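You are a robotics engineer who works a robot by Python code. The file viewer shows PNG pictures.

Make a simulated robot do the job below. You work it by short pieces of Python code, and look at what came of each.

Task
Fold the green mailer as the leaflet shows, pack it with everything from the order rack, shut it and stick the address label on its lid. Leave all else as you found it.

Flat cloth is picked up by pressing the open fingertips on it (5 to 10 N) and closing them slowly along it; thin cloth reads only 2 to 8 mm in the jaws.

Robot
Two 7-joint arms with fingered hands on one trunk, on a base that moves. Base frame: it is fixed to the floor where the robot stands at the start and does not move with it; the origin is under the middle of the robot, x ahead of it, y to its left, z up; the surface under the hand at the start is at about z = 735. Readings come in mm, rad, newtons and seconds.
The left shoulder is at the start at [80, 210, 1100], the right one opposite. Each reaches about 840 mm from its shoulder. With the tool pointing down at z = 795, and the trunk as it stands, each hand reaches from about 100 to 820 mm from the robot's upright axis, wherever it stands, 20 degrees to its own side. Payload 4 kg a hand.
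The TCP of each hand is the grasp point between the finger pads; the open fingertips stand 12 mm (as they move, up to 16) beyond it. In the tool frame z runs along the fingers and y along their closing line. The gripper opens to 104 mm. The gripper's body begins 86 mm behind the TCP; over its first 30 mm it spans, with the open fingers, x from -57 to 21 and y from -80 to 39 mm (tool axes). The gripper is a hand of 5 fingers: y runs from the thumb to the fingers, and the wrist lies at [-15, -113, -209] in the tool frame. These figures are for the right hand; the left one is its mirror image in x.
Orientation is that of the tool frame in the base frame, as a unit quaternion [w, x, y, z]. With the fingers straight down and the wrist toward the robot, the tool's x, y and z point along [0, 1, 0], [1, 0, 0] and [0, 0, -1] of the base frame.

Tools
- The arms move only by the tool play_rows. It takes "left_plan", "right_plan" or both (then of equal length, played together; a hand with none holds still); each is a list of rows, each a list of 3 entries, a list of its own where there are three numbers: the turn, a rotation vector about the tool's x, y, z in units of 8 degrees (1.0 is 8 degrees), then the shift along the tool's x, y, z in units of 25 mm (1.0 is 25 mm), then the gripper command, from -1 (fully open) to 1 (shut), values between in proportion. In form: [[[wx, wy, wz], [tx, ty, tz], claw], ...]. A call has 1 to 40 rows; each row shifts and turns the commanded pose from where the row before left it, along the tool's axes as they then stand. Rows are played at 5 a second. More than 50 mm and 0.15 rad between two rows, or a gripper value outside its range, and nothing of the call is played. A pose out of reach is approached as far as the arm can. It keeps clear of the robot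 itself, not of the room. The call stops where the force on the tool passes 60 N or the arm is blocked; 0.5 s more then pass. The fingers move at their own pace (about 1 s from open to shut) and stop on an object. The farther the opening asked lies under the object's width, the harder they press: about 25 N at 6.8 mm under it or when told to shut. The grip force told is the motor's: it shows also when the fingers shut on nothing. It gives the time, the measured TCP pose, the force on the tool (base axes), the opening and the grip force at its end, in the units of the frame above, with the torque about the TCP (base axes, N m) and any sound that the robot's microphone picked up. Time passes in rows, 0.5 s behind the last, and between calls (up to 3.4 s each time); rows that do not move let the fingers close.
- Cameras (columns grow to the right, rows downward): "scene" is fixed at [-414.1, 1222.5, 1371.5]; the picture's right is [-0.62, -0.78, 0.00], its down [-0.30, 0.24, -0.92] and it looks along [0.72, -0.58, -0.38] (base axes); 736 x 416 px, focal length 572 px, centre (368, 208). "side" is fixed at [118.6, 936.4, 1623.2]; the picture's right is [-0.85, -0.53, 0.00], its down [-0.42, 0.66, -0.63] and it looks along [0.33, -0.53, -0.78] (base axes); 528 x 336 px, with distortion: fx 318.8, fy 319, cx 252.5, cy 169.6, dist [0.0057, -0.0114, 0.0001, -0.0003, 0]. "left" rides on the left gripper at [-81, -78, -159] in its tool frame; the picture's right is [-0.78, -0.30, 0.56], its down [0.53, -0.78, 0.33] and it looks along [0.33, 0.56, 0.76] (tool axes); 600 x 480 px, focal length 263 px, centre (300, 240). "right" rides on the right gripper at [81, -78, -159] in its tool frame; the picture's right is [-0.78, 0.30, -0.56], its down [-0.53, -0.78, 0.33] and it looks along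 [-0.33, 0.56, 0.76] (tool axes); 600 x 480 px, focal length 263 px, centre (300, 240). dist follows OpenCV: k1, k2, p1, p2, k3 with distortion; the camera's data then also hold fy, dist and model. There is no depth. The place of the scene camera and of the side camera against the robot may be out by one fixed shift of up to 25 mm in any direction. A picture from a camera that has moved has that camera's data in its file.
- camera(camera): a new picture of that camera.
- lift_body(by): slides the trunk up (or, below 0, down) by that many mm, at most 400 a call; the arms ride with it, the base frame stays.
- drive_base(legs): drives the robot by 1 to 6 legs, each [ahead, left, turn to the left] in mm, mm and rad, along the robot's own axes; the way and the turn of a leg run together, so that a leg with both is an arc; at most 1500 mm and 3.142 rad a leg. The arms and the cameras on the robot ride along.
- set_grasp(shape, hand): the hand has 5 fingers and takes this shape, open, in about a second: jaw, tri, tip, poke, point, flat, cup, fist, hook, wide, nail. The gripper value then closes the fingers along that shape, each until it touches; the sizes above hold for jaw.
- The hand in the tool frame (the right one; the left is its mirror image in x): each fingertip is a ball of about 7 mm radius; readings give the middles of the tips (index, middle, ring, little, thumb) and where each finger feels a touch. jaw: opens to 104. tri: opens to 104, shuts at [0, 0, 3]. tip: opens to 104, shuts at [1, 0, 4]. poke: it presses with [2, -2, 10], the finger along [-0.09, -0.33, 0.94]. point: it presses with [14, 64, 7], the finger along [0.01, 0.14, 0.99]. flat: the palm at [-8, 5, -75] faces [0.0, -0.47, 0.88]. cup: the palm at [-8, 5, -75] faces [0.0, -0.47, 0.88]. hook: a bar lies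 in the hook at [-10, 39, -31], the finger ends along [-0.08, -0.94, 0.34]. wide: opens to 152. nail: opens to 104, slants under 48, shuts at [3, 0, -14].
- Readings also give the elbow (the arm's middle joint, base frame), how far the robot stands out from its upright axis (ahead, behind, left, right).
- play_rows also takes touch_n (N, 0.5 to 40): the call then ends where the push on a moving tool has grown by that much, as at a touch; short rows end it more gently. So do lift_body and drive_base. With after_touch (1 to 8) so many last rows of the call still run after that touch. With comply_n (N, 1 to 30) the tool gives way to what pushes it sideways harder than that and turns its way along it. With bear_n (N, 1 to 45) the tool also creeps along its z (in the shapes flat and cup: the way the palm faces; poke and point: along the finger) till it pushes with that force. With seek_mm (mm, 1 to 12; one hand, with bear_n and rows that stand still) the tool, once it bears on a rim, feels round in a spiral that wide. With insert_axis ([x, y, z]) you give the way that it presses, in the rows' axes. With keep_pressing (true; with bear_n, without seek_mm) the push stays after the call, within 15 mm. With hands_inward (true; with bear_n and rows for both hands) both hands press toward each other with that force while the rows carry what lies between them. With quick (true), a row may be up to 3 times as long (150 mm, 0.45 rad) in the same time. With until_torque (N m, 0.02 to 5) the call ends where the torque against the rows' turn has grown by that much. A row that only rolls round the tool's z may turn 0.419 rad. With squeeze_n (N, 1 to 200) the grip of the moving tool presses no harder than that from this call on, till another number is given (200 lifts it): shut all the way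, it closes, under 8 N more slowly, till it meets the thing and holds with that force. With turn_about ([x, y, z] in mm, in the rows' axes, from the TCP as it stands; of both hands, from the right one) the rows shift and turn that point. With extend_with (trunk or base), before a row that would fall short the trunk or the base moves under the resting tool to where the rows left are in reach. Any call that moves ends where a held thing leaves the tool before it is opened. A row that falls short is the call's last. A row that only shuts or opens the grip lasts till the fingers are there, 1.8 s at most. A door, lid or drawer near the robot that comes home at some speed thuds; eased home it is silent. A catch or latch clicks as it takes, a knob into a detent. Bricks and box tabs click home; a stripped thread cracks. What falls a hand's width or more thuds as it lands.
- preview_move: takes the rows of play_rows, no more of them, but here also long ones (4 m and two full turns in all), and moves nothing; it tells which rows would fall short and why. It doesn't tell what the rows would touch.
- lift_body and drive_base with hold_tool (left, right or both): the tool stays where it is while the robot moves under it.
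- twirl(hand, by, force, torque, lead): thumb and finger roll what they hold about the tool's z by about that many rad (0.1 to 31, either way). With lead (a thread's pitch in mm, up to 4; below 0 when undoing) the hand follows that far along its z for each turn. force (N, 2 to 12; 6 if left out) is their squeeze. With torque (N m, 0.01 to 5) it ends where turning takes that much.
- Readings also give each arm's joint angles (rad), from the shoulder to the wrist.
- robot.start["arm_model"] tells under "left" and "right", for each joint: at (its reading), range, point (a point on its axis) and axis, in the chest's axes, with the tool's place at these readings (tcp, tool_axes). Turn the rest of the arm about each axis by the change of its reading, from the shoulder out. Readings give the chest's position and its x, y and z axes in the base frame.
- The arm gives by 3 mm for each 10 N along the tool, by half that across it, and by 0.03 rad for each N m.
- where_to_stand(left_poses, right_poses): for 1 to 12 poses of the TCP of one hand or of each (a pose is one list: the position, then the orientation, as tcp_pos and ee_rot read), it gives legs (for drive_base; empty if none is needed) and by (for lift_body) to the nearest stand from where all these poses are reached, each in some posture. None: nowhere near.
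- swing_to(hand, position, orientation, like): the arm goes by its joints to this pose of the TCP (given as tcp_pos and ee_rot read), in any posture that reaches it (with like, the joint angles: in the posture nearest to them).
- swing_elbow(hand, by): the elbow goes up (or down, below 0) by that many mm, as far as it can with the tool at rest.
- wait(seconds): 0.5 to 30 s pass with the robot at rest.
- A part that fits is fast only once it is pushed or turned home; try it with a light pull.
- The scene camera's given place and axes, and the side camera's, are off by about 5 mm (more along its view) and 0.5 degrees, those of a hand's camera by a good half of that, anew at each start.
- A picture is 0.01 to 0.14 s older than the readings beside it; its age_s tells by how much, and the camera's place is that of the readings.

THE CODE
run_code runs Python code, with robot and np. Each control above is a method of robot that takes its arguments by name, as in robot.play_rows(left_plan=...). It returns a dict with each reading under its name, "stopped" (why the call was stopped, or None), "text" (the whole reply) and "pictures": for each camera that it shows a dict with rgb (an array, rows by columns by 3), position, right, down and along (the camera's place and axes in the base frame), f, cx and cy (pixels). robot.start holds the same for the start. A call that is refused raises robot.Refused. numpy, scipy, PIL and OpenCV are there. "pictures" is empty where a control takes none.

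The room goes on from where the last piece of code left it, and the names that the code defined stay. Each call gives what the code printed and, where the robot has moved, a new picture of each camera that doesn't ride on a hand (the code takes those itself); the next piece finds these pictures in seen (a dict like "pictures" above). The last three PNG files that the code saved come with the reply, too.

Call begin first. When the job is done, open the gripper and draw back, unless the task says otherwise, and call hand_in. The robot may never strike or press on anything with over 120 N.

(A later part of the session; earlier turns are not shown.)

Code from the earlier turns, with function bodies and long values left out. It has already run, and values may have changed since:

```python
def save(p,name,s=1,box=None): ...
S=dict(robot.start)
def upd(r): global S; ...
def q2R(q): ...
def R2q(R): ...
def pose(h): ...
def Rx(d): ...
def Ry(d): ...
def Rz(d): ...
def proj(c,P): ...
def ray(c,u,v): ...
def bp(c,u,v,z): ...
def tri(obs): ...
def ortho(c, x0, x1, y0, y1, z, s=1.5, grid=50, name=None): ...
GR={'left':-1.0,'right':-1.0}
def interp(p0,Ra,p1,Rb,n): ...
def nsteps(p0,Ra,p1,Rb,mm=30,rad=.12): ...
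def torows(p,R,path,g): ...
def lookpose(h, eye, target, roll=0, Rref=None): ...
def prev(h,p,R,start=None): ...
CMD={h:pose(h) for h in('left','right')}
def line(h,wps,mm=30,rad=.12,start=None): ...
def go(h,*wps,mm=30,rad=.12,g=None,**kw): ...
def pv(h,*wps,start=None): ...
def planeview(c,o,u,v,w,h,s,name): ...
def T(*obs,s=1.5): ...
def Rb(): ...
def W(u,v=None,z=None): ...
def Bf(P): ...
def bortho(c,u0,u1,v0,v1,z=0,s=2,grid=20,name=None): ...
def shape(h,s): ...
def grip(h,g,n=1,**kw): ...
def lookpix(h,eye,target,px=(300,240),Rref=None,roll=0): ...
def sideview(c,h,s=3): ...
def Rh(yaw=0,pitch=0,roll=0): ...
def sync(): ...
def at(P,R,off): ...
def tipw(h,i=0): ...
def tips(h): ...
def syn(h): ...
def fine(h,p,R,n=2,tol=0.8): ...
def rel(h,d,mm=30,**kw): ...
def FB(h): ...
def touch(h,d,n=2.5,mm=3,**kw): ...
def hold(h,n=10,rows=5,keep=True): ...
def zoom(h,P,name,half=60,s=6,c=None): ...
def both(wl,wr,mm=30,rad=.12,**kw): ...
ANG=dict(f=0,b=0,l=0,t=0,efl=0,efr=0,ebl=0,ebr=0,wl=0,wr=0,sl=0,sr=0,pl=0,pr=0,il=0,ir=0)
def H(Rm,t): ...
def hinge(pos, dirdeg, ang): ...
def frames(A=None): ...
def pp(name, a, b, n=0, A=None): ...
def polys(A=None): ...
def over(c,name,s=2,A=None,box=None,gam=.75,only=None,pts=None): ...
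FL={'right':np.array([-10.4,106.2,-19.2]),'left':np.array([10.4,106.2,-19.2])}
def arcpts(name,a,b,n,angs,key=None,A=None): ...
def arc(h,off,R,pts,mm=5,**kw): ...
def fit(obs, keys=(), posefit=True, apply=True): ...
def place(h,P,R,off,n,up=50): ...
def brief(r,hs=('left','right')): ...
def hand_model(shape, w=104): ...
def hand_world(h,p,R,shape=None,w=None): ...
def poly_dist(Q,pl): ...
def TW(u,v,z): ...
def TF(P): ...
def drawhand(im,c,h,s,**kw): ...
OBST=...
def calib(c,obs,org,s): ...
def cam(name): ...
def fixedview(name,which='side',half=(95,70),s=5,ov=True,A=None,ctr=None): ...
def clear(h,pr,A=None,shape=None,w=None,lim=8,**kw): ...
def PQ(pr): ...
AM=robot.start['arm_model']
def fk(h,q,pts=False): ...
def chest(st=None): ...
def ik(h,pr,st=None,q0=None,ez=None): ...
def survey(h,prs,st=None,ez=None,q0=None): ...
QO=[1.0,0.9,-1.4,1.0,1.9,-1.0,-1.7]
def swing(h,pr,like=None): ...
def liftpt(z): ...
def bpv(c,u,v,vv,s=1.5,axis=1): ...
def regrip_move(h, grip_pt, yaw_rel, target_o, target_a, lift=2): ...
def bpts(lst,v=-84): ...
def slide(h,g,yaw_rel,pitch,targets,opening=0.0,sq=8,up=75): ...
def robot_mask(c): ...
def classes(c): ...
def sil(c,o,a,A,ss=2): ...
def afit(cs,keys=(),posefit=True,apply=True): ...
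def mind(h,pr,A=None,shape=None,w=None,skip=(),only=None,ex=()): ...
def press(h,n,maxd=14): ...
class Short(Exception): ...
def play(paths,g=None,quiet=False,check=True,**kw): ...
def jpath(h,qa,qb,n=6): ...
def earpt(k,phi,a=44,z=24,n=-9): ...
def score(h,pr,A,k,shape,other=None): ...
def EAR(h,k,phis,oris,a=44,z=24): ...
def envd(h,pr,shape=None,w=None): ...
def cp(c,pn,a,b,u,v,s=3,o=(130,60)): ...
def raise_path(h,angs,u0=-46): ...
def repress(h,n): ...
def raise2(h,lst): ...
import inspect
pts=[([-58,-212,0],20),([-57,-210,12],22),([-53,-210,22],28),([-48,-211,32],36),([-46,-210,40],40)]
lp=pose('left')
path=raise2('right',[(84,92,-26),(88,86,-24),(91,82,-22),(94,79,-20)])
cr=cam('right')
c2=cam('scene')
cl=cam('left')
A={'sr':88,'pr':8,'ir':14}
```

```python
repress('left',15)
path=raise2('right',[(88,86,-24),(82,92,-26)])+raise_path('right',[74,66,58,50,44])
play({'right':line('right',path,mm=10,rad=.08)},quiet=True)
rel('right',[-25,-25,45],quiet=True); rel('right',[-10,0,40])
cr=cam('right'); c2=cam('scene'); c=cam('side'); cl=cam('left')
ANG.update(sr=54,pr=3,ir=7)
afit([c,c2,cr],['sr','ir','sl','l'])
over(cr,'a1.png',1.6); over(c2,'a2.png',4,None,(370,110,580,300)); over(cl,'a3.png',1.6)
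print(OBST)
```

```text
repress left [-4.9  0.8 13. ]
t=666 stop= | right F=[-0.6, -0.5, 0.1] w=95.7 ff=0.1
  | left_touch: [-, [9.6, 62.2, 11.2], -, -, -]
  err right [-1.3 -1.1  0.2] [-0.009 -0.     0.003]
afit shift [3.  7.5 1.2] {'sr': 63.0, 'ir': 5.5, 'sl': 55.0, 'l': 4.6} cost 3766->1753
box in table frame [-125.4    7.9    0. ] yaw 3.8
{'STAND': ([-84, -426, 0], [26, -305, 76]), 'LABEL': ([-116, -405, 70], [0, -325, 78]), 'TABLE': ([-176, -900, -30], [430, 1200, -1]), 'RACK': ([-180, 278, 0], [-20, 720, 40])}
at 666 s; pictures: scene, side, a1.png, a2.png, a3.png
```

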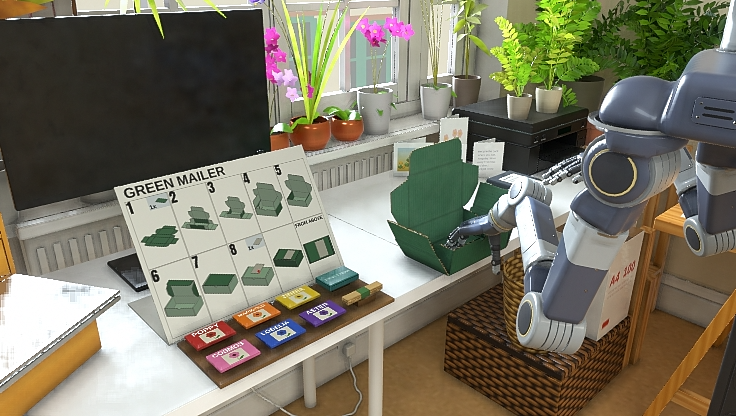

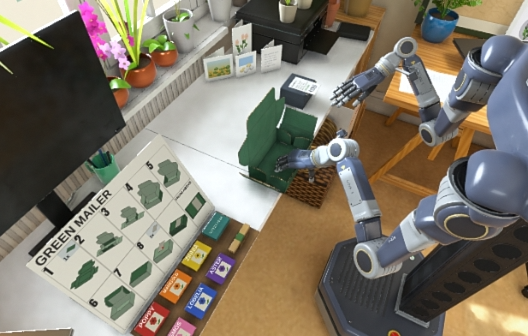

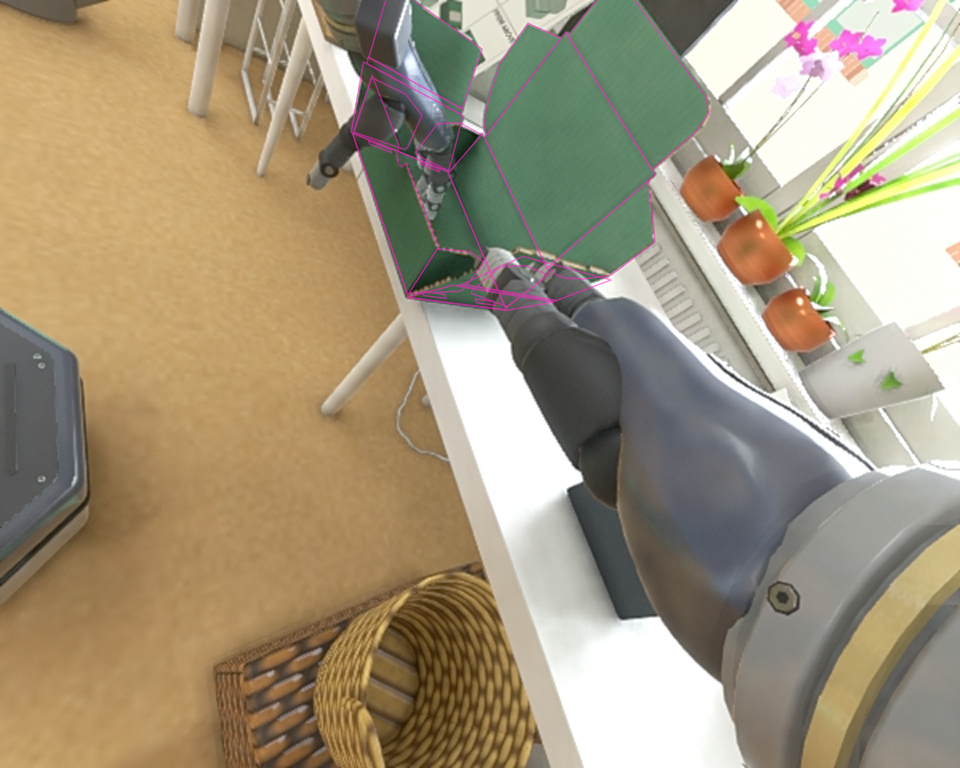

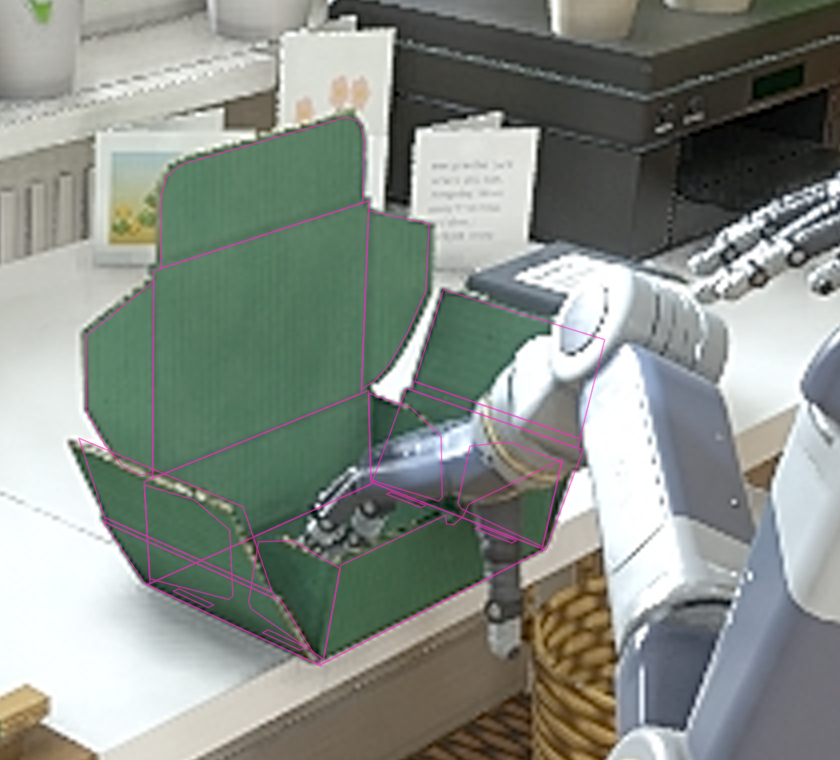

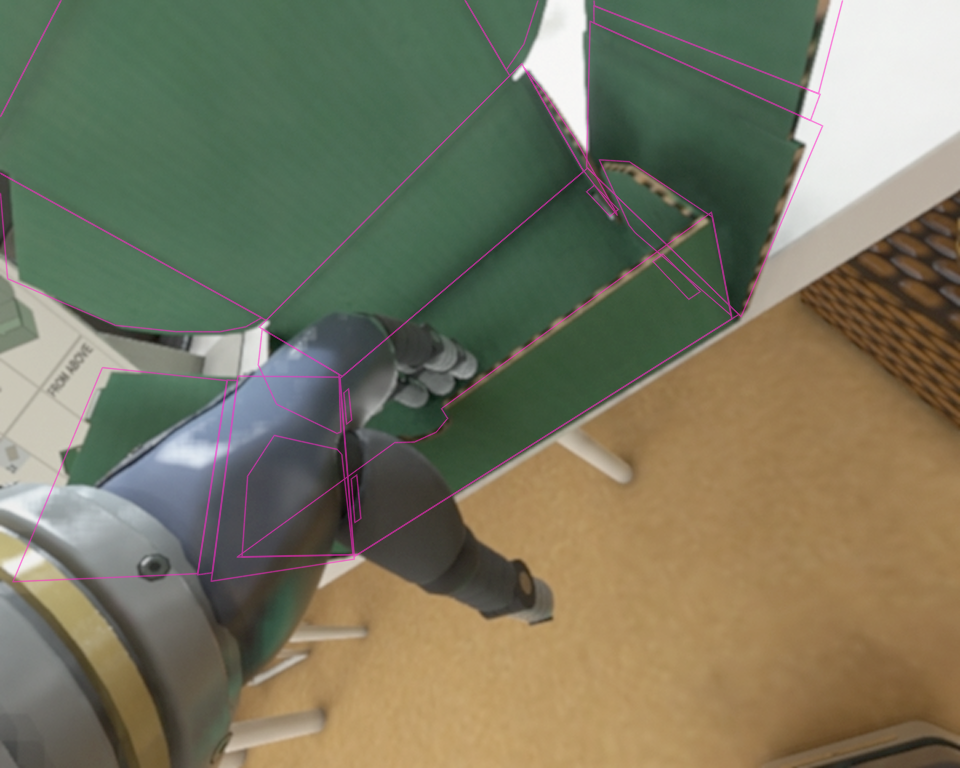

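```python
def rollpose(h,th,phi,u0=-5,a=None,pitch=None,w=None,dw=0,dz=0):
    n='l' if h=='left' else 'r'; s=1 if h=='left' else -1
    A={'s'+n:th,'p'+n:phi/2,'i'+n:phi/2}
    if a is None: a=np.interp(phi,[0,90,120,150,180],[46,46,44,39,34])
    F=pp('i'+n,a,0,-8.5,A); F[0]=u0; F[1]-=s*dw; F[2]+=dz
    Tz=np.interp(phi,[0,90,120,150,180],[52,48,44,37,33]); Tt=np.array([u0,s*117.5,Tz])
    d=F-Tt; D=np.linalg.norm(d); pt=np.degrees(np.arctan2(d[2],-s*d[1]))
    if phi<85 or th<90: pt=np.interp(phi,[0,40,85],[30,34,pt if phi>=85 else 30.5]); D=np.interp(phi,[0,85],[76,69])
    if pitch is not None: pt=pitch
    ww=D-14 if w is None else w
    R=Rh(-s*90,pt); p=W(F)-R@np.array([0,ww/2+7,3.5])
    return (p,R),ww,A
seq=[(58,0),(66,0),(74,5),(82,15),(90,28),(90,45),(90,60),(90,75),(90,90),(90,105),(90,120),(90,135),(90,150),(90,165),(90,180)]
lp=pose('left'); tips('left')
for th,phi in seq:
    pr,w,A=rollpose('right',th,phi)
    tb=Bf(pr[0]+pr[1]@[0,-w/2-7,3.5]); fb=Bf(pr[0]+pr[1]@[0,w/2+7,3.5])
    print(th,phi,'w%.0f'%w,np.round(fb),np.round(tb),clear('right',pr,A,'jaw',w,lim=7,other=(*lp,'jaw',95)),'|',clear('left',lp,A,lim=20,skip=('base',)))
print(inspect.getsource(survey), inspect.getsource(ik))
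```

```text
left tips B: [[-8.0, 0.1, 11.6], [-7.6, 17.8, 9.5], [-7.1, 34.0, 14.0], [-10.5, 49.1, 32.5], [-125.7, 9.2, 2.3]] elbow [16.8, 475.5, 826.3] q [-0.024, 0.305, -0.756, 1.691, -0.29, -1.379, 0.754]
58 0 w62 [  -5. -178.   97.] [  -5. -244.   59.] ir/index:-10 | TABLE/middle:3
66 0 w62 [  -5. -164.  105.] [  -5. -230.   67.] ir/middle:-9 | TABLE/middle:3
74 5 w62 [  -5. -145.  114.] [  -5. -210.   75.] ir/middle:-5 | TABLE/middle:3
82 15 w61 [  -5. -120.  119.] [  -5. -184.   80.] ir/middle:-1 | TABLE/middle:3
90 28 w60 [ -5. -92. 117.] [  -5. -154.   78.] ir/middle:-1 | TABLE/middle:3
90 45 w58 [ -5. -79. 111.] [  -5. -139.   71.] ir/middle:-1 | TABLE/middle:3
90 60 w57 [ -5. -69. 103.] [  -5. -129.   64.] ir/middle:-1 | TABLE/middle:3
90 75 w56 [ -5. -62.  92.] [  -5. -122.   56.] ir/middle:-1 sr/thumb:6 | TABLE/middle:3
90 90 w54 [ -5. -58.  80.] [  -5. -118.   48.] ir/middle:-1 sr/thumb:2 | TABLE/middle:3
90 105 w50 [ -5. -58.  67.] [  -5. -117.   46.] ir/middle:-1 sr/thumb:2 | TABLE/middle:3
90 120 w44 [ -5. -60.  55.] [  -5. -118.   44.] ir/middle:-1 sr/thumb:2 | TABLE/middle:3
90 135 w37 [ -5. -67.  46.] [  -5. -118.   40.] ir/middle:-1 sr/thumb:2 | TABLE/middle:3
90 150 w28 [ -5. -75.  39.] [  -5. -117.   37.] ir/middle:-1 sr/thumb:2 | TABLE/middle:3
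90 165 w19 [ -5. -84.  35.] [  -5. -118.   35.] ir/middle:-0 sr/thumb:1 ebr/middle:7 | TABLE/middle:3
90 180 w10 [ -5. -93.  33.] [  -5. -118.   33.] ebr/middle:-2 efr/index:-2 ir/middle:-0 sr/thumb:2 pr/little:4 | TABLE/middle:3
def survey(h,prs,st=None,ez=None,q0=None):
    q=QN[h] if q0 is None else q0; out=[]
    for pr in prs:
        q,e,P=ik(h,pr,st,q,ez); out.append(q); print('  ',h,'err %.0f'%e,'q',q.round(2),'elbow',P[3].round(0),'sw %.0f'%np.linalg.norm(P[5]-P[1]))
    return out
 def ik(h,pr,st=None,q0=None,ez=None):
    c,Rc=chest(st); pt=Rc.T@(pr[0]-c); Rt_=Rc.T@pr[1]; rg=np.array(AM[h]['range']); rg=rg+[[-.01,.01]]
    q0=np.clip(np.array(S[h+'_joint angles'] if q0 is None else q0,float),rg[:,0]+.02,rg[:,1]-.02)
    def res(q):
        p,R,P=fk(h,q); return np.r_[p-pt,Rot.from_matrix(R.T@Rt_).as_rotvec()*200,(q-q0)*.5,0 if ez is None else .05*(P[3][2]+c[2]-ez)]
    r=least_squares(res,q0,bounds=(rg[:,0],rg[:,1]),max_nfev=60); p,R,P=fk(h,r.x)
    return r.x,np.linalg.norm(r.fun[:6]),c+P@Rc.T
at 666 s; pictures: none, as the robot has not moved
```

```python
def rollseq(h,th0):
    seq=[(th0-9,0,42),(th0,0,42),(th0+8,3,42),(80,12,42),(88,25,42),(90,45,40),(90,60,37),(90,75,33),(90,90,None),(90,105,None),(90,120,None),(90,135,None),(90,150,None),(90,165,None),(90,180,None)]
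    return [rollpose(h,th,phi,pitch=pt) for th,phi,pt in seq]
RS=rollseq('right',65)
for pr,w,A in RS[:9]:
    tb=Bf(pr[0]+pr[1]@[0,-w/2-7,3.5]); fb=Bf(pr[0]+pr[1]@[0,w/2+7,3.5])
    print(A,'w%.0f'%w,np.round(fb),np.round(tb),clear('right',pr,A,'jaw',w,lim=20,other=(*lp,'jaw',95)))
print(S['right_joint angles'],AM['right']['range'])
prs=[RS[i][0] for i in (0,4,8,10,14)]
qa=survey('right',prs,q0=S['right_joint angles'])
qb=survey('right',prs,q0=QO)
```

```text
{'sr': 56, 'pr': 0.0, 'ir': 0.0} w62 [  -5. -181.   94.] [  -5. -238.   43.] ir/middle:-9 LABEL/wrist:18
{'sr': 65, 'pr': 0.0, 'ir': 0.0} w62 [  -5. -166.  104.] [  -5. -222.   53.] ir/middle:-6
{'sr': 73, 'pr': 1.5, 'ir': 1.5} w62 [  -5. -148.  112.] [  -5. -205.   62.] ir/middle:-2
{'sr': 80, 'pr': 6.0, 'ir': 6.0} w61 [  -5. -127.  118.] [  -5. -183.   68.] ir/middle:-1
{'sr': 88, 'pr': 12.5, 'ir': 12.5} w60 [ -5. -99. 119.] [  -5. -154.   69.] ir/middle:-1
{'sr': 90, 'pr': 22.5, 'ir': 22.5} w58 [ -5. -79. 111.] [  -5. -135.   65.] ir/middle:-1 wr/little:18 sr/thumb:19 pr/thumb:19
{'sr': 90, 'pr': 30.0, 'ir': 30.0} w57 [ -5. -69. 103.] [  -5. -126.   60.] ir/middle:-1 sr/thumb:11 pr/thumb:12 wr/little:20 efr/thumb:20
{'sr': 90, 'pr': 37.5, 'ir': 37.5} w56 [ -5. -62.  92.] [  -5. -121.   54.] ir/middle:-1 sr/thumb:5 pr/thumb:10 efr/thumb:14 ebr/thumb:18
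{'sr': 90, 'pr': 45.0, 'ir': 45.0} w54 [ -5. -58.  80.] [  -5. -118.   48.] ir/middle:-1 sr/thumb:2 efr/thumb:11 pr/thumb:12 ebr/thumb:15
[1.412, 0.459, -0.738, 1.929, -1.916, 1.873, 2.204] [[-1.8675, 1.8675], [-1.15192, 2.16421], [-2.56563, 2.56563], [0.03491, 2.56563], [-2.86234, 2.86234], [-2.00713, 2.00713], [-3.00197, 3.00197]]
   right err 0 q [ 0.6   0.92 -0.48  0.52 -1.45  1.88  1.32] elbow [162. -84. 920.] sw 570
   right err 0 q [ 0.53  0.79 -0.48  0.84 -1.43  1.73  1.54] elbow [146. -57. 892.] sw 531
   right err 0 q [ 0.47  0.77 -0.58  0.99 -1.62  1.6   1.67] elbow [146. -47. 887.] sw 508
   right err 0 q [ 0.45  0.81 -0.69  1.1  -1.83  1.57  1.83] elbow [158. -49. 898.] sw 491
   right err 0 q [ 0.44  0.85 -0.77  1.12 -1.96  1.57  1.9 ] elbow [165. -51. 905.] sw 487
   right err 0 q [ 0.73  1.04 -1.16  0.52  2.28 -1.74 -1.89] elbow [ 160. -131.  956.] sw 570
   right err 0 q [ 0.74  0.97 -1.18  0.84  2.26 -1.51 -1.7 ] elbow [ 150. -126.  940.] sw 531
   right err 0 q [ 0.7   1.01 -1.29  0.99  2.09 -1.31 -1.55] elbow [ 161. -124.  950.] sw 508
   right err 0 q [ 0.66  1.12 -1.41  1.1   1.91 -1.21 -1.32] elbow [ 182. -127.  982.] sw 491
   right err 0 q [ 0.63  1.19 -1.49  1.12  1.79 -1.2  -1.21] elbow [ 195. -124. 1002.] sw 487
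at 666 s; pictures: none, as the robot has not moved
```

```python
def w2g(w): return float(np.clip(1-w/52.,-1,1))
tips('right')
rel('right',[-10,-20,25],quiet=True)
shape('right','jaw'); grip('right',w2g(62),3)
pr,w,A=rollpose('right',54,0,pitch=42)
R1=Rh(80,40); F=pr[0]+pr[1]@[0,38,3.5]
st=at(F,R1,[0,38,3.5]); st_up=(st[0]+Rb()@[-25,-5,70],Rh(72,30))
print(clear('right',st,None,'jaw',62,lim=25),'|',clear('right',st_up,None,'jaw',62,lim=25))
pv('right',st_up,st)
go('right',st_up); tips('right')
go('right',st,mm=10,touch_n=4); tips('right')
cr=cam('right'); over(cr,'a1.png',1.6)
```

```text
right tips B: [[-112.8, -216.6, 157.7], [-90.9, -224.7, 147.7], [-77.7, -243.3, 157.8], [-75.2, -275.9, 165.9], [-163.1, -232.3, 172.4]] elbow [-12.8, -76.9, 838.5] q [1.412, 0.459, -0.738, 1.929, -1.916, 1.873, 2.204]
ir/index:21 | 
5 every row is in reach
t=674 stop= | right F=[0.5, 0.3, -0.2] w=62.1 ff=0.1
  | left_touch: [-, [8.0, 61.3, 11.9], -, -, -]
  err right [-1.8  1.4 -0.6] [-0.006  0.002  0.003]
right tips B: [[-31.8, -182.5, 154.6], [-15.7, -188.9, 154.1], [-1.4, -195.6, 158.1], [12.6, -203.9, 169.0], [-46.3, -250.2, 117.0]] elbow [76.9, -124.3, 886.3] q [1.012, 0.757, -0.784, 1.36, -1.461, 1.588, 1.925]
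t=677 stop= | right F=[-0.8, 0.2, 0.5] w=62.1 ff=0.2
  | left_touch: [-, [8.1, 61.9, 11.2], -, -, -]
  err right [-1.6 -0.1 -0.1] [-0.007 -0.004 -0.002]
right tips B: [[-12.3, -181.7, 91.0], [4.6, -185.8, 90.5], [19.5, -191.2, 94.2], [34.1, -199.3, 104.3], [-16.0, -243.4, 42.2]] elbow [106.3, -109.1, 893.8] q [0.843, 0.789, -0.752, 0.876, -1.304, 1.655, 1.489]
at 678 s; pictures: scene, side, a1.png
```

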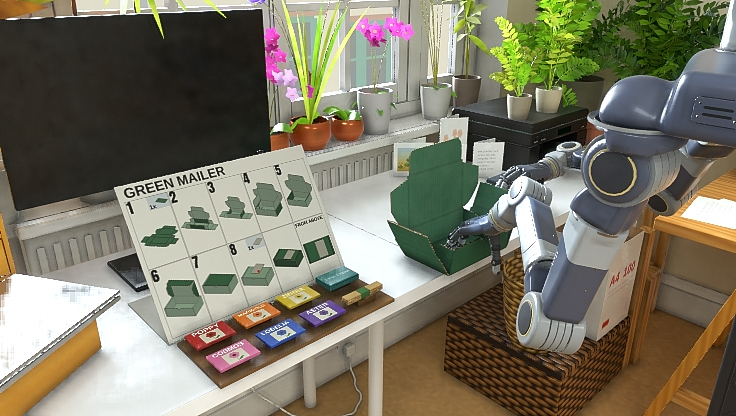

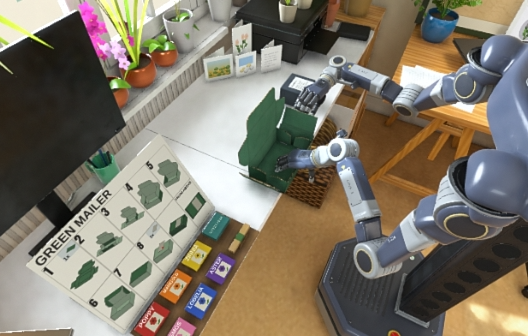

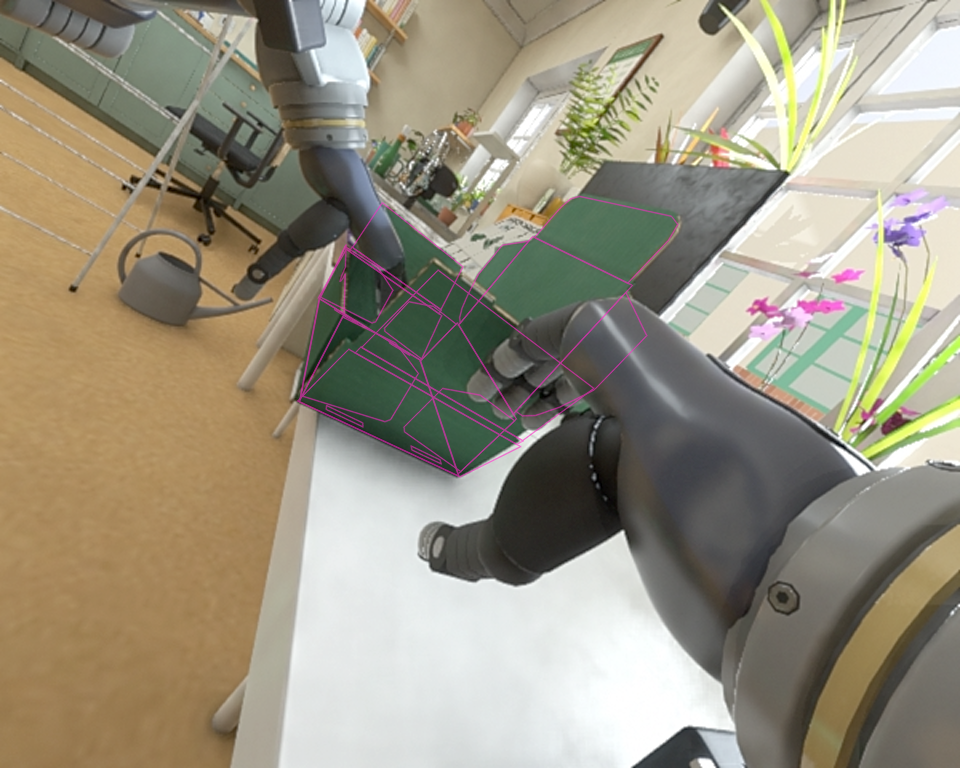

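```python
repress('left',20)
def withyaw(h,item,yaw):
    (p,R),w,A=item; F=p+R@[0,w/2+7,3.5]; s=1 if h=='left' else -1
    R2=Rz(-s*(yaw-90))@R; return at(F,R2,[0,w/2+7,3.5]),w,A
def playw(h,items,w0,mm=5,rad=.05,**kw):
    path=[];gs=[];cur=CMD[h]
    for pr,w,A in items:
        seg=line(h,[pr],mm=mm,rad=rad,start=cur); n=len(seg)
        path+=seg; gs+=[w2g(x) for x in np.linspace(w0,w,n+1)[1:]]; cur=pr; w0=w
    return play({h:path},g={h:gs},**kw)
RS=rollseq('right',65)
```

```text
repress left [-8.1  1.6 20.3]
at 682 s; pictures: scene, side
```

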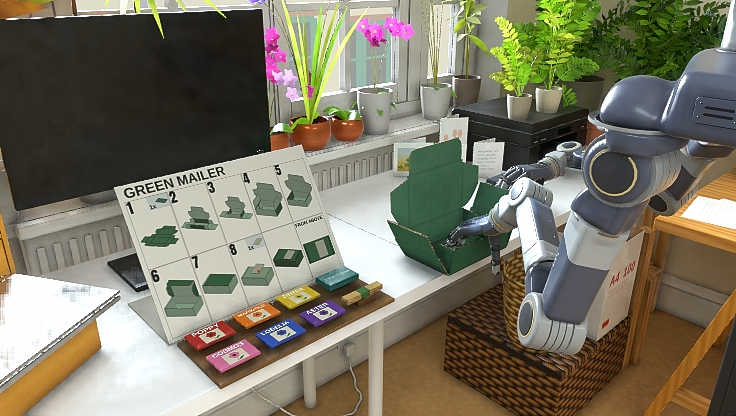

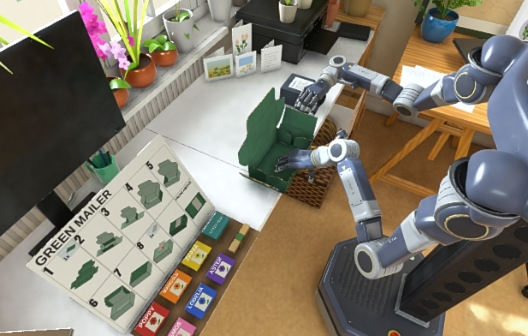

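```python
def neutral(h,n=2):
    for i in range(n):
        f=FB(h)
        if np.hypot(f[0],f[1])<2.5: break
        rel(h,[f[0]*.25,f[1]*.25,0],quiet=True)
    print('neutral',h,FB(h))
neutral('left'); repress('left',20)
grip('right',w2g(58),2)
seq=[(65,0,42,82),(73,3,42,84),(80,12,42,87),(88,25,42,90),(90,45,40,90),(90,60,37,90)]
items=[withyaw('right',rollpose('right',th,phi,pitch=pt,w=58),y) for th,phi,pt,y in seq]
r=playw('right',items,58,mm=5); tips('right'); print(FB('left'))
A=items[-1][2]
cr=cam('right'); cl=cam('left'); c2=cam('scene')
over(cr,'a1.png',1.6,A); over(cl,'a2.png',1.6,A); over(c2,'a3.png',4,A,(370,110,580,300))
```

```text
neutral left [ 3.3 -0.  19.4]
repress left [ 3.3 -0.  19.4]
t=693 stop= | right F=[0.3, -0.0, 1.6] w=59.7 ff=0.0
  | left_touch: [-, [9.0, 60.3, 10.6], -, -, -]
  | right_touch: [-, [-12.8, 37.9, 12.5], -, -, -]
  err right [ 0.2  1.8 -0.7] [ 0.004  0.001 -0.001]
right tips B: [[-10.9, -67.2, 102.3], [7.0, -66.4, 102.7], [22.9, -68.9, 105.3], [38.7, -75.6, 116.1], [-4.3, -125.6, 57.8]] elbow [141.4, -82.7, 899.9] q [0.618, 0.817, -0.813, 0.946, -1.29, 1.548, 1.581]
[ 4.1 -0.6 17.4]
at 693 s; pictures: scene, side, a1.png, a2.png, a3.png
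```

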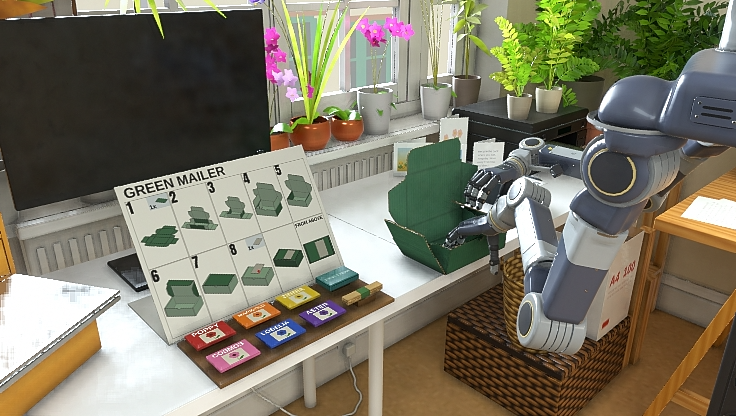

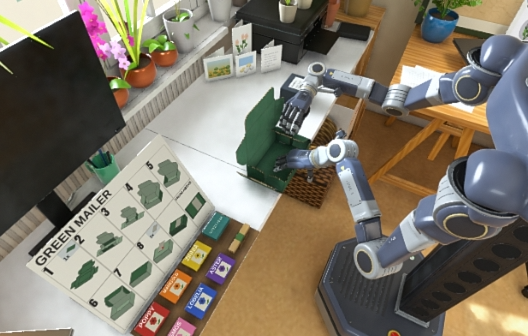

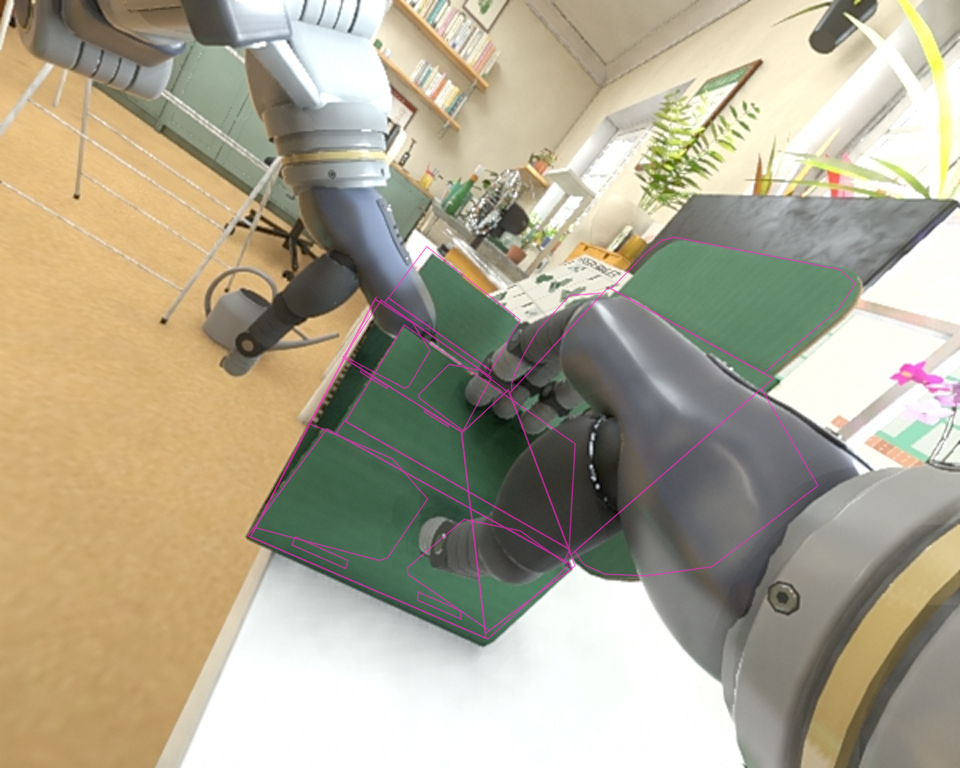

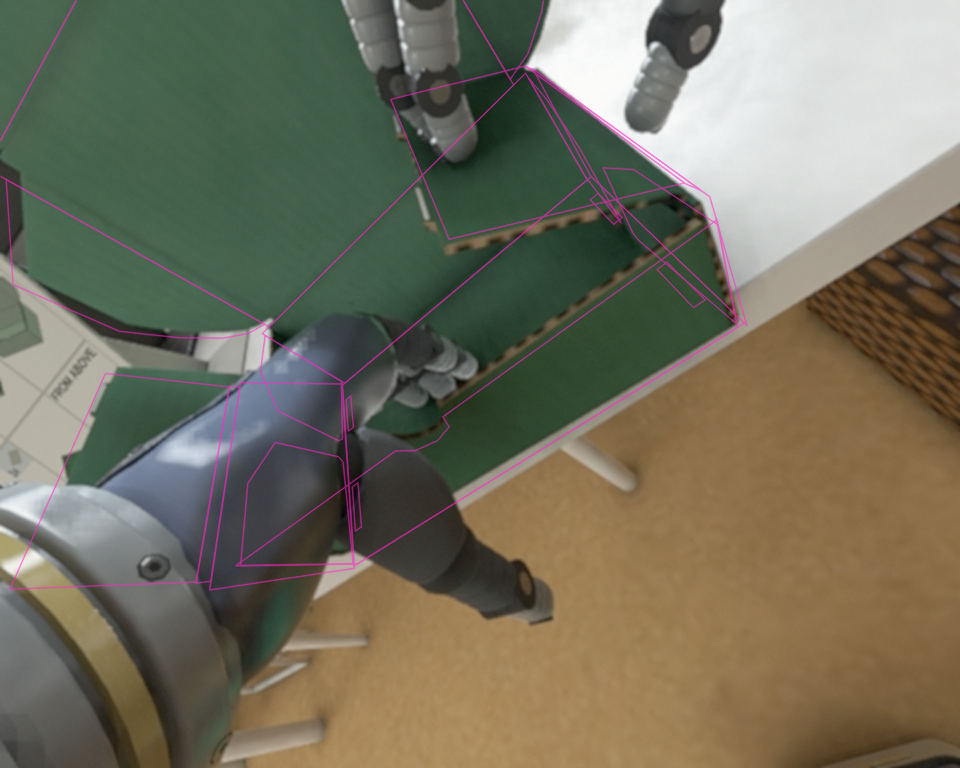

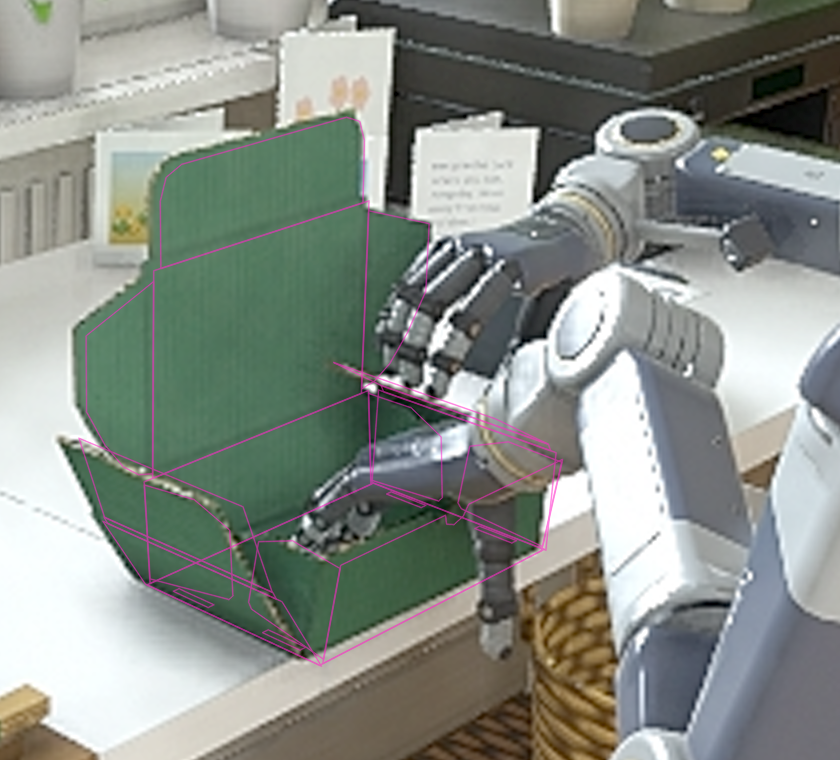

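```python
ANG.update(A); c=cam('side')
afit([c,c2,cr,cl],['sl','l'])
over(cr,'a1.png',1.6); over(cl,'a2.png',1.6); over(c2,'a3.png',4,None,(370,110,580,300))
tips('right'); tips('left')
```

```text
afit shift [ 4.5  0.8 -1.5] {'sl': 53.1, 'l': 5.0} cost 6694->3780
box in table frame [-120.9    8.7    0. ] yaw 2.3
right tips B: [[-13.6, -68.4, 102.3], [4.3, -67.1, 102.7], [20.3, -69.2, 105.3], [36.1, -75.5, 116.1], [-5.5, -126.6, 57.8]] elbow [141.4, -82.7, 899.9] q [0.618, 0.817, -0.813, 0.946, -1.29, 1.548, 1.581]
left tips B: [[-9.0, -0.1, 10.4], [-9.6, 17.8, 10.6], [-8.2, 33.7, 13.9], [-12.4, 48.7, 32.4], [-126.8, 5.9, -0.1]] elbow [10.0, 476.6, 827.4] q [-0.021, 0.297, -0.754, 1.686, -0.305, -1.351, 0.754]
at 695 s; pictures: a1.png, a2.png, a3.png
```

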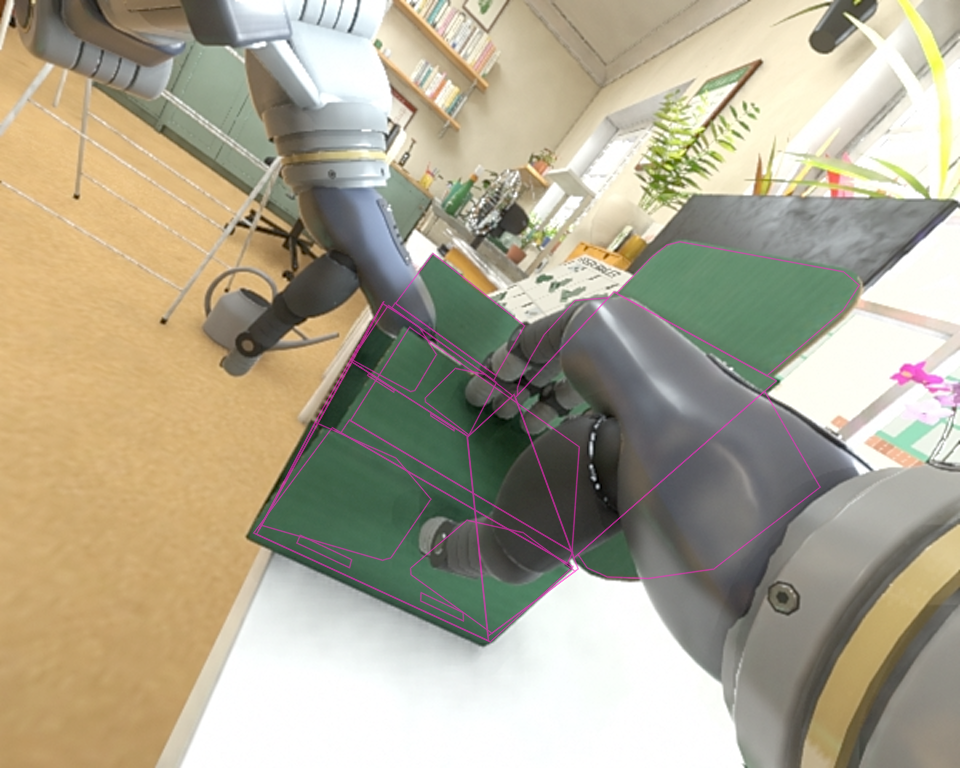

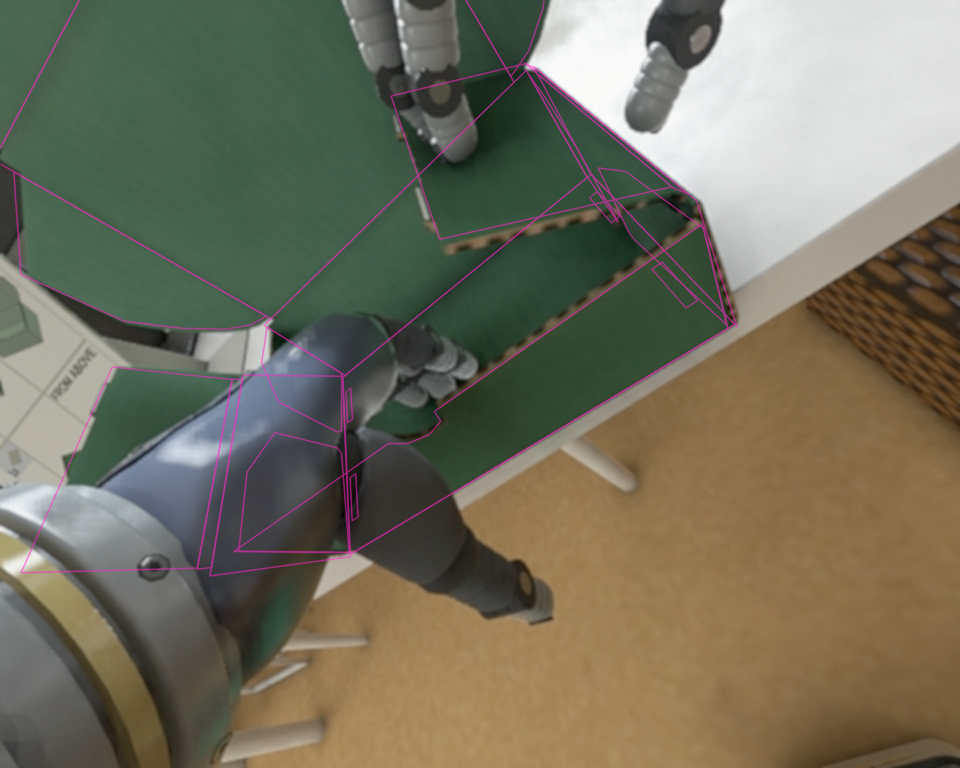

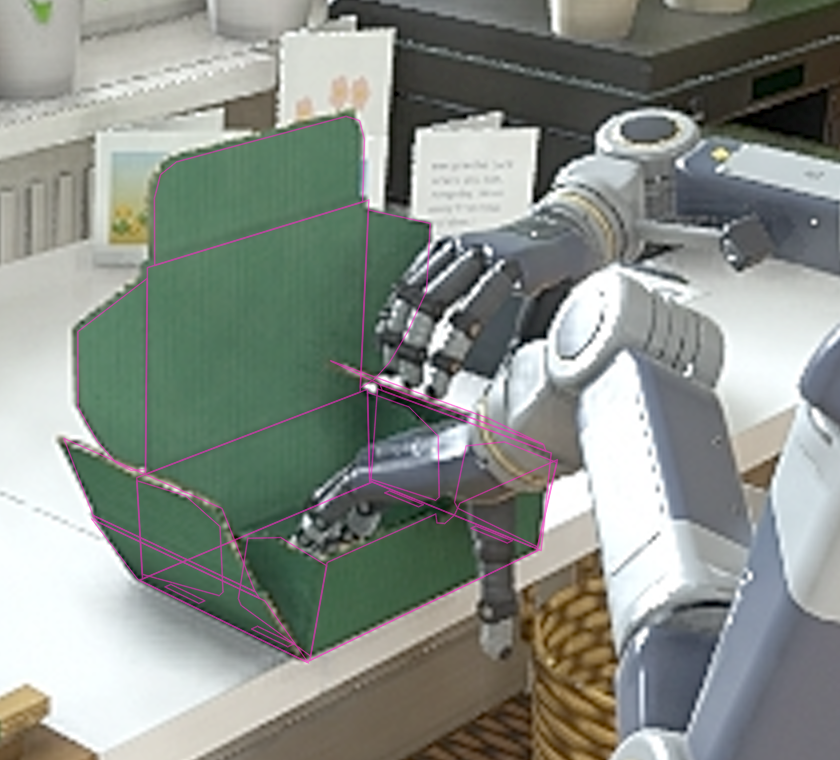

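```python
def step(h,phi,pitch=None,w=None,**kw):
    pr,ww,A=rollpose(h,90,phi,pitch=pitch,w=w,**kw)
    path=line(h,[pr],mm=4,rad=.04); n=len(path)
    g0=GR[h]; g1=w2g(ww)
    dw=abs(g1-g0)*52
    if dw<3.1: gs=[g0]*n
    elif dw<6.4 or n<2: gs=[g0]*(n//2)+[g1]*(n-n//2)
    else: gs=[g0]*(n//4)+[(g0+g1)/2]*(n//2)+[g1]*(n-n//4-n//2)
    r=play({h:path},g={h:gs},quiet=True)
    print('phi',phi,'w %.1f/%.1f'%(ww,r[h+'_width']),'ff',r[h+'_finger_force'],'F',FB(h),'mid',np.round(Bf(tipw(h,1)),1),'th',np.round(Bf(tipw(h,4)),1),[l for l in r['text'].split('\n') if h+'_touch' in l or 'sound' in l.lower() or 'heard' in l.lower()])
    return A
for phi,pt,w in [(75,33,58),(90,None,None),(105,None,None),(120,None,None)]:
    A=step('right',phi,pt,w)
ANG.update(A); print(FB('left'))
cr=cam('right'); cl=cam('left'); c2=cam('scene')
over(cr,'a1.png',1.6); over(cl,'a2.png',1.6); over(c2,'a3.png',4,None,(370,110,580,300))
```

```text
phi 75 w 58.0/58.6 ff 0.1 F [-0.2  0.1  1.2] mid [  4.8 -61.6  90.6] th [  -5.5 -122.1   51. ] ['right_touch: [-, [-8.7, 34.7, 12.3], -, -, -]']
phi 90 w 53.7/45.6 ff 2.8 F [ 0.7 -6.6  1.6] mid [  7.4 -62.1  78.9] th [  -3.7 -117.6   50.4] ['right_touch: [[9.3, 28.0, 11.5], -, -, -, [0.4, -26.1, 6.6]]']
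phi 105 w 49.6/49.5 ff 0.0 F [-0.4 -1.   2.3] mid [  5.9 -57.3  66.9] th [  -5.1 -119.6   45.1] ['right_touch: [-, [-11.0, 31.0, 12.3], -, -, [-0.1, -26.3, 5.0]]']
phi 120 w 44.2/43.5 ff 5.2 F [ 0.6 -1.9  2.3] mid [  5.8 -60.9  56.7] th [  -5.1 -119.2   44.9] ['right_touch: [[7.4, 26.4, 9.9], [-13.0, 28.0, 11.0], -, -, [-0.3, -23.5, 4.7]]']
[-4.9  1.3 20. ]
at 703 s; pictures: scene, side, a1.png, a2.png, a3.png
```

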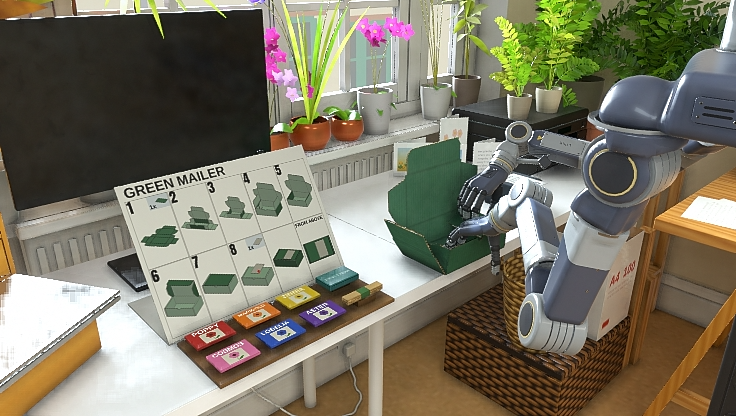

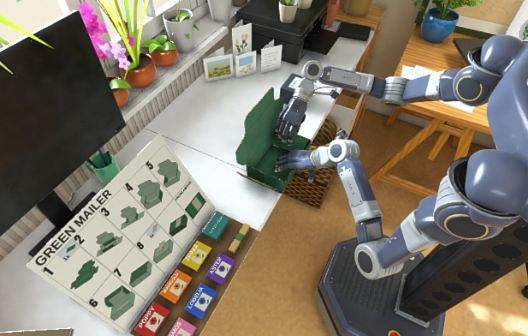

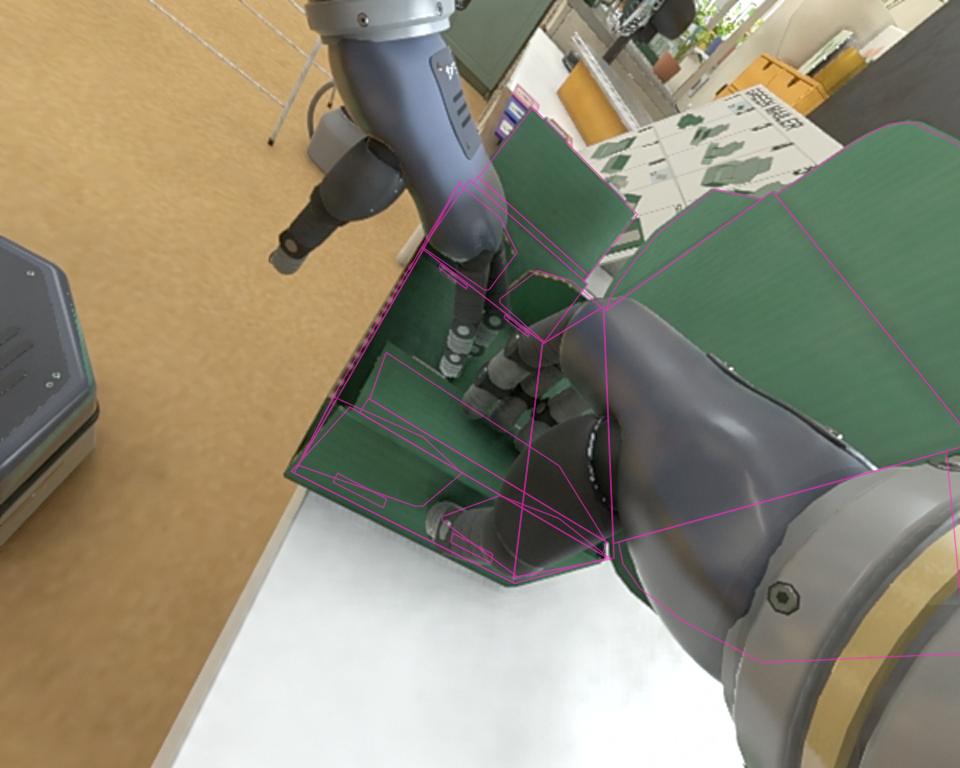

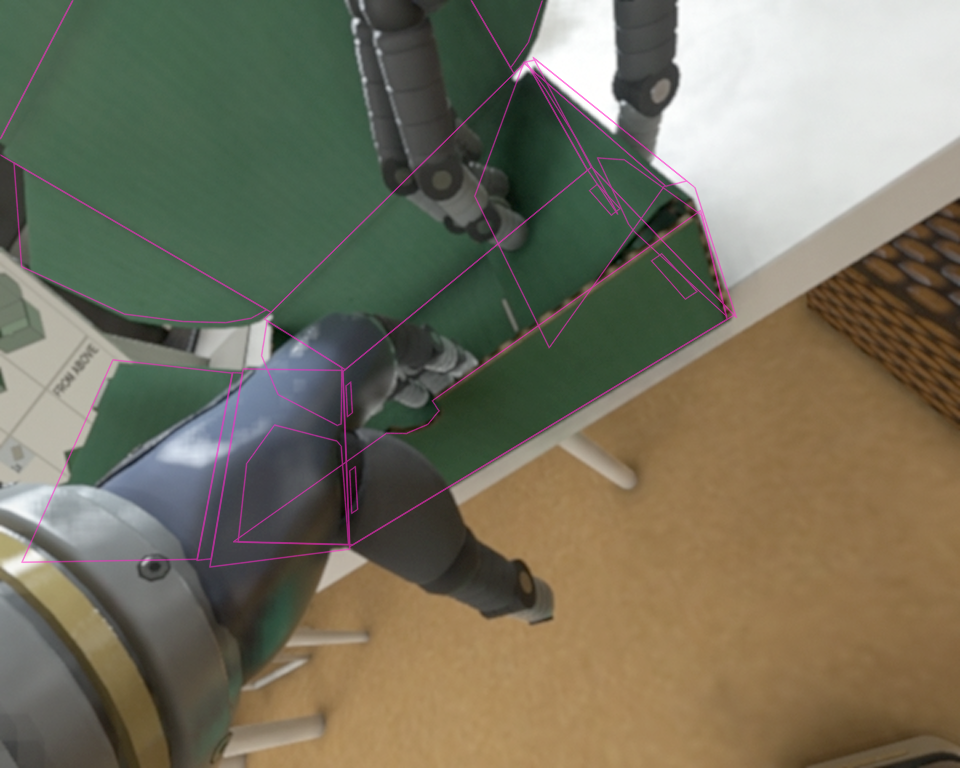

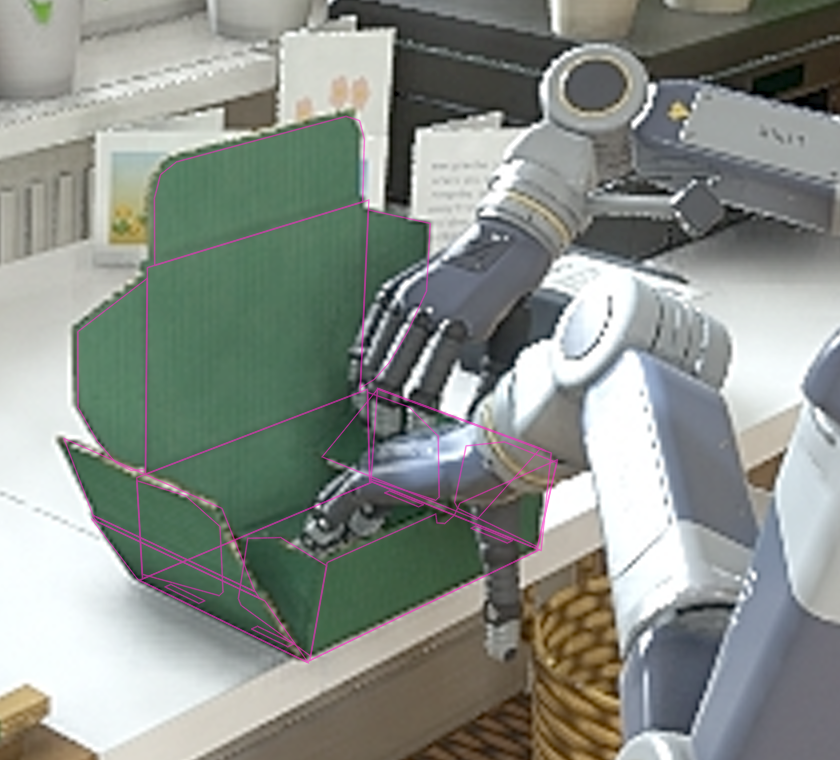

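```python
for phi in (135,150,165):
    A=step('right',phi)
ANG.update(A); print(FB('left'))
cr=cam('right'); cl=cam('left'); c2=cam('scene')
over(cr,'a1.png',1.6); save(cl,'a2.png',3,(260,0,520,260)); over(c2,'a3.png',4,None,(370,110,580,300))
```

```text
phi 135 w 36.7/39.4 ff 7.7 F [-1.1 -2.3  3.3] mid [  7.1 -66.2  47.9] th [  -4.6 -118.5   42.2] ['right_touch: [[5.7, 19.7, 7.8], [-15.1, 23.5, 11.0], [-28.9, 20.0, 6.9], -, [-0.2, -21.2, 3.2]]']
phi 150 w 28.2/30.5 ff 15.7 F [-0.7 -6.1  5.6] mid [  7.2 -78.1  41.5] th [  -4.4 -116.9   40.5] ['right_touch: [[6.2, 14.3, 6.0], [-10.5, 14.2, 5.5], -, -, [-0.1, -13.7, 2.1]]']
phi 165 w 19.1/22.1 ff 18.6 F [-1.2 -7.6 11.2] mid [  6.6 -87.4  39.7] th [  -3.9 -116.6   41.9] ['right_touch: [[5.2, 10.5, 3.8], [-11.4, 9.4, 5.3], -, -, [-0.5, -9.6, 1.5]]']
[-3.4  1.5 17.6]
at 708 s; pictures: scene, side, a1.png, a2.png, a3.png
```

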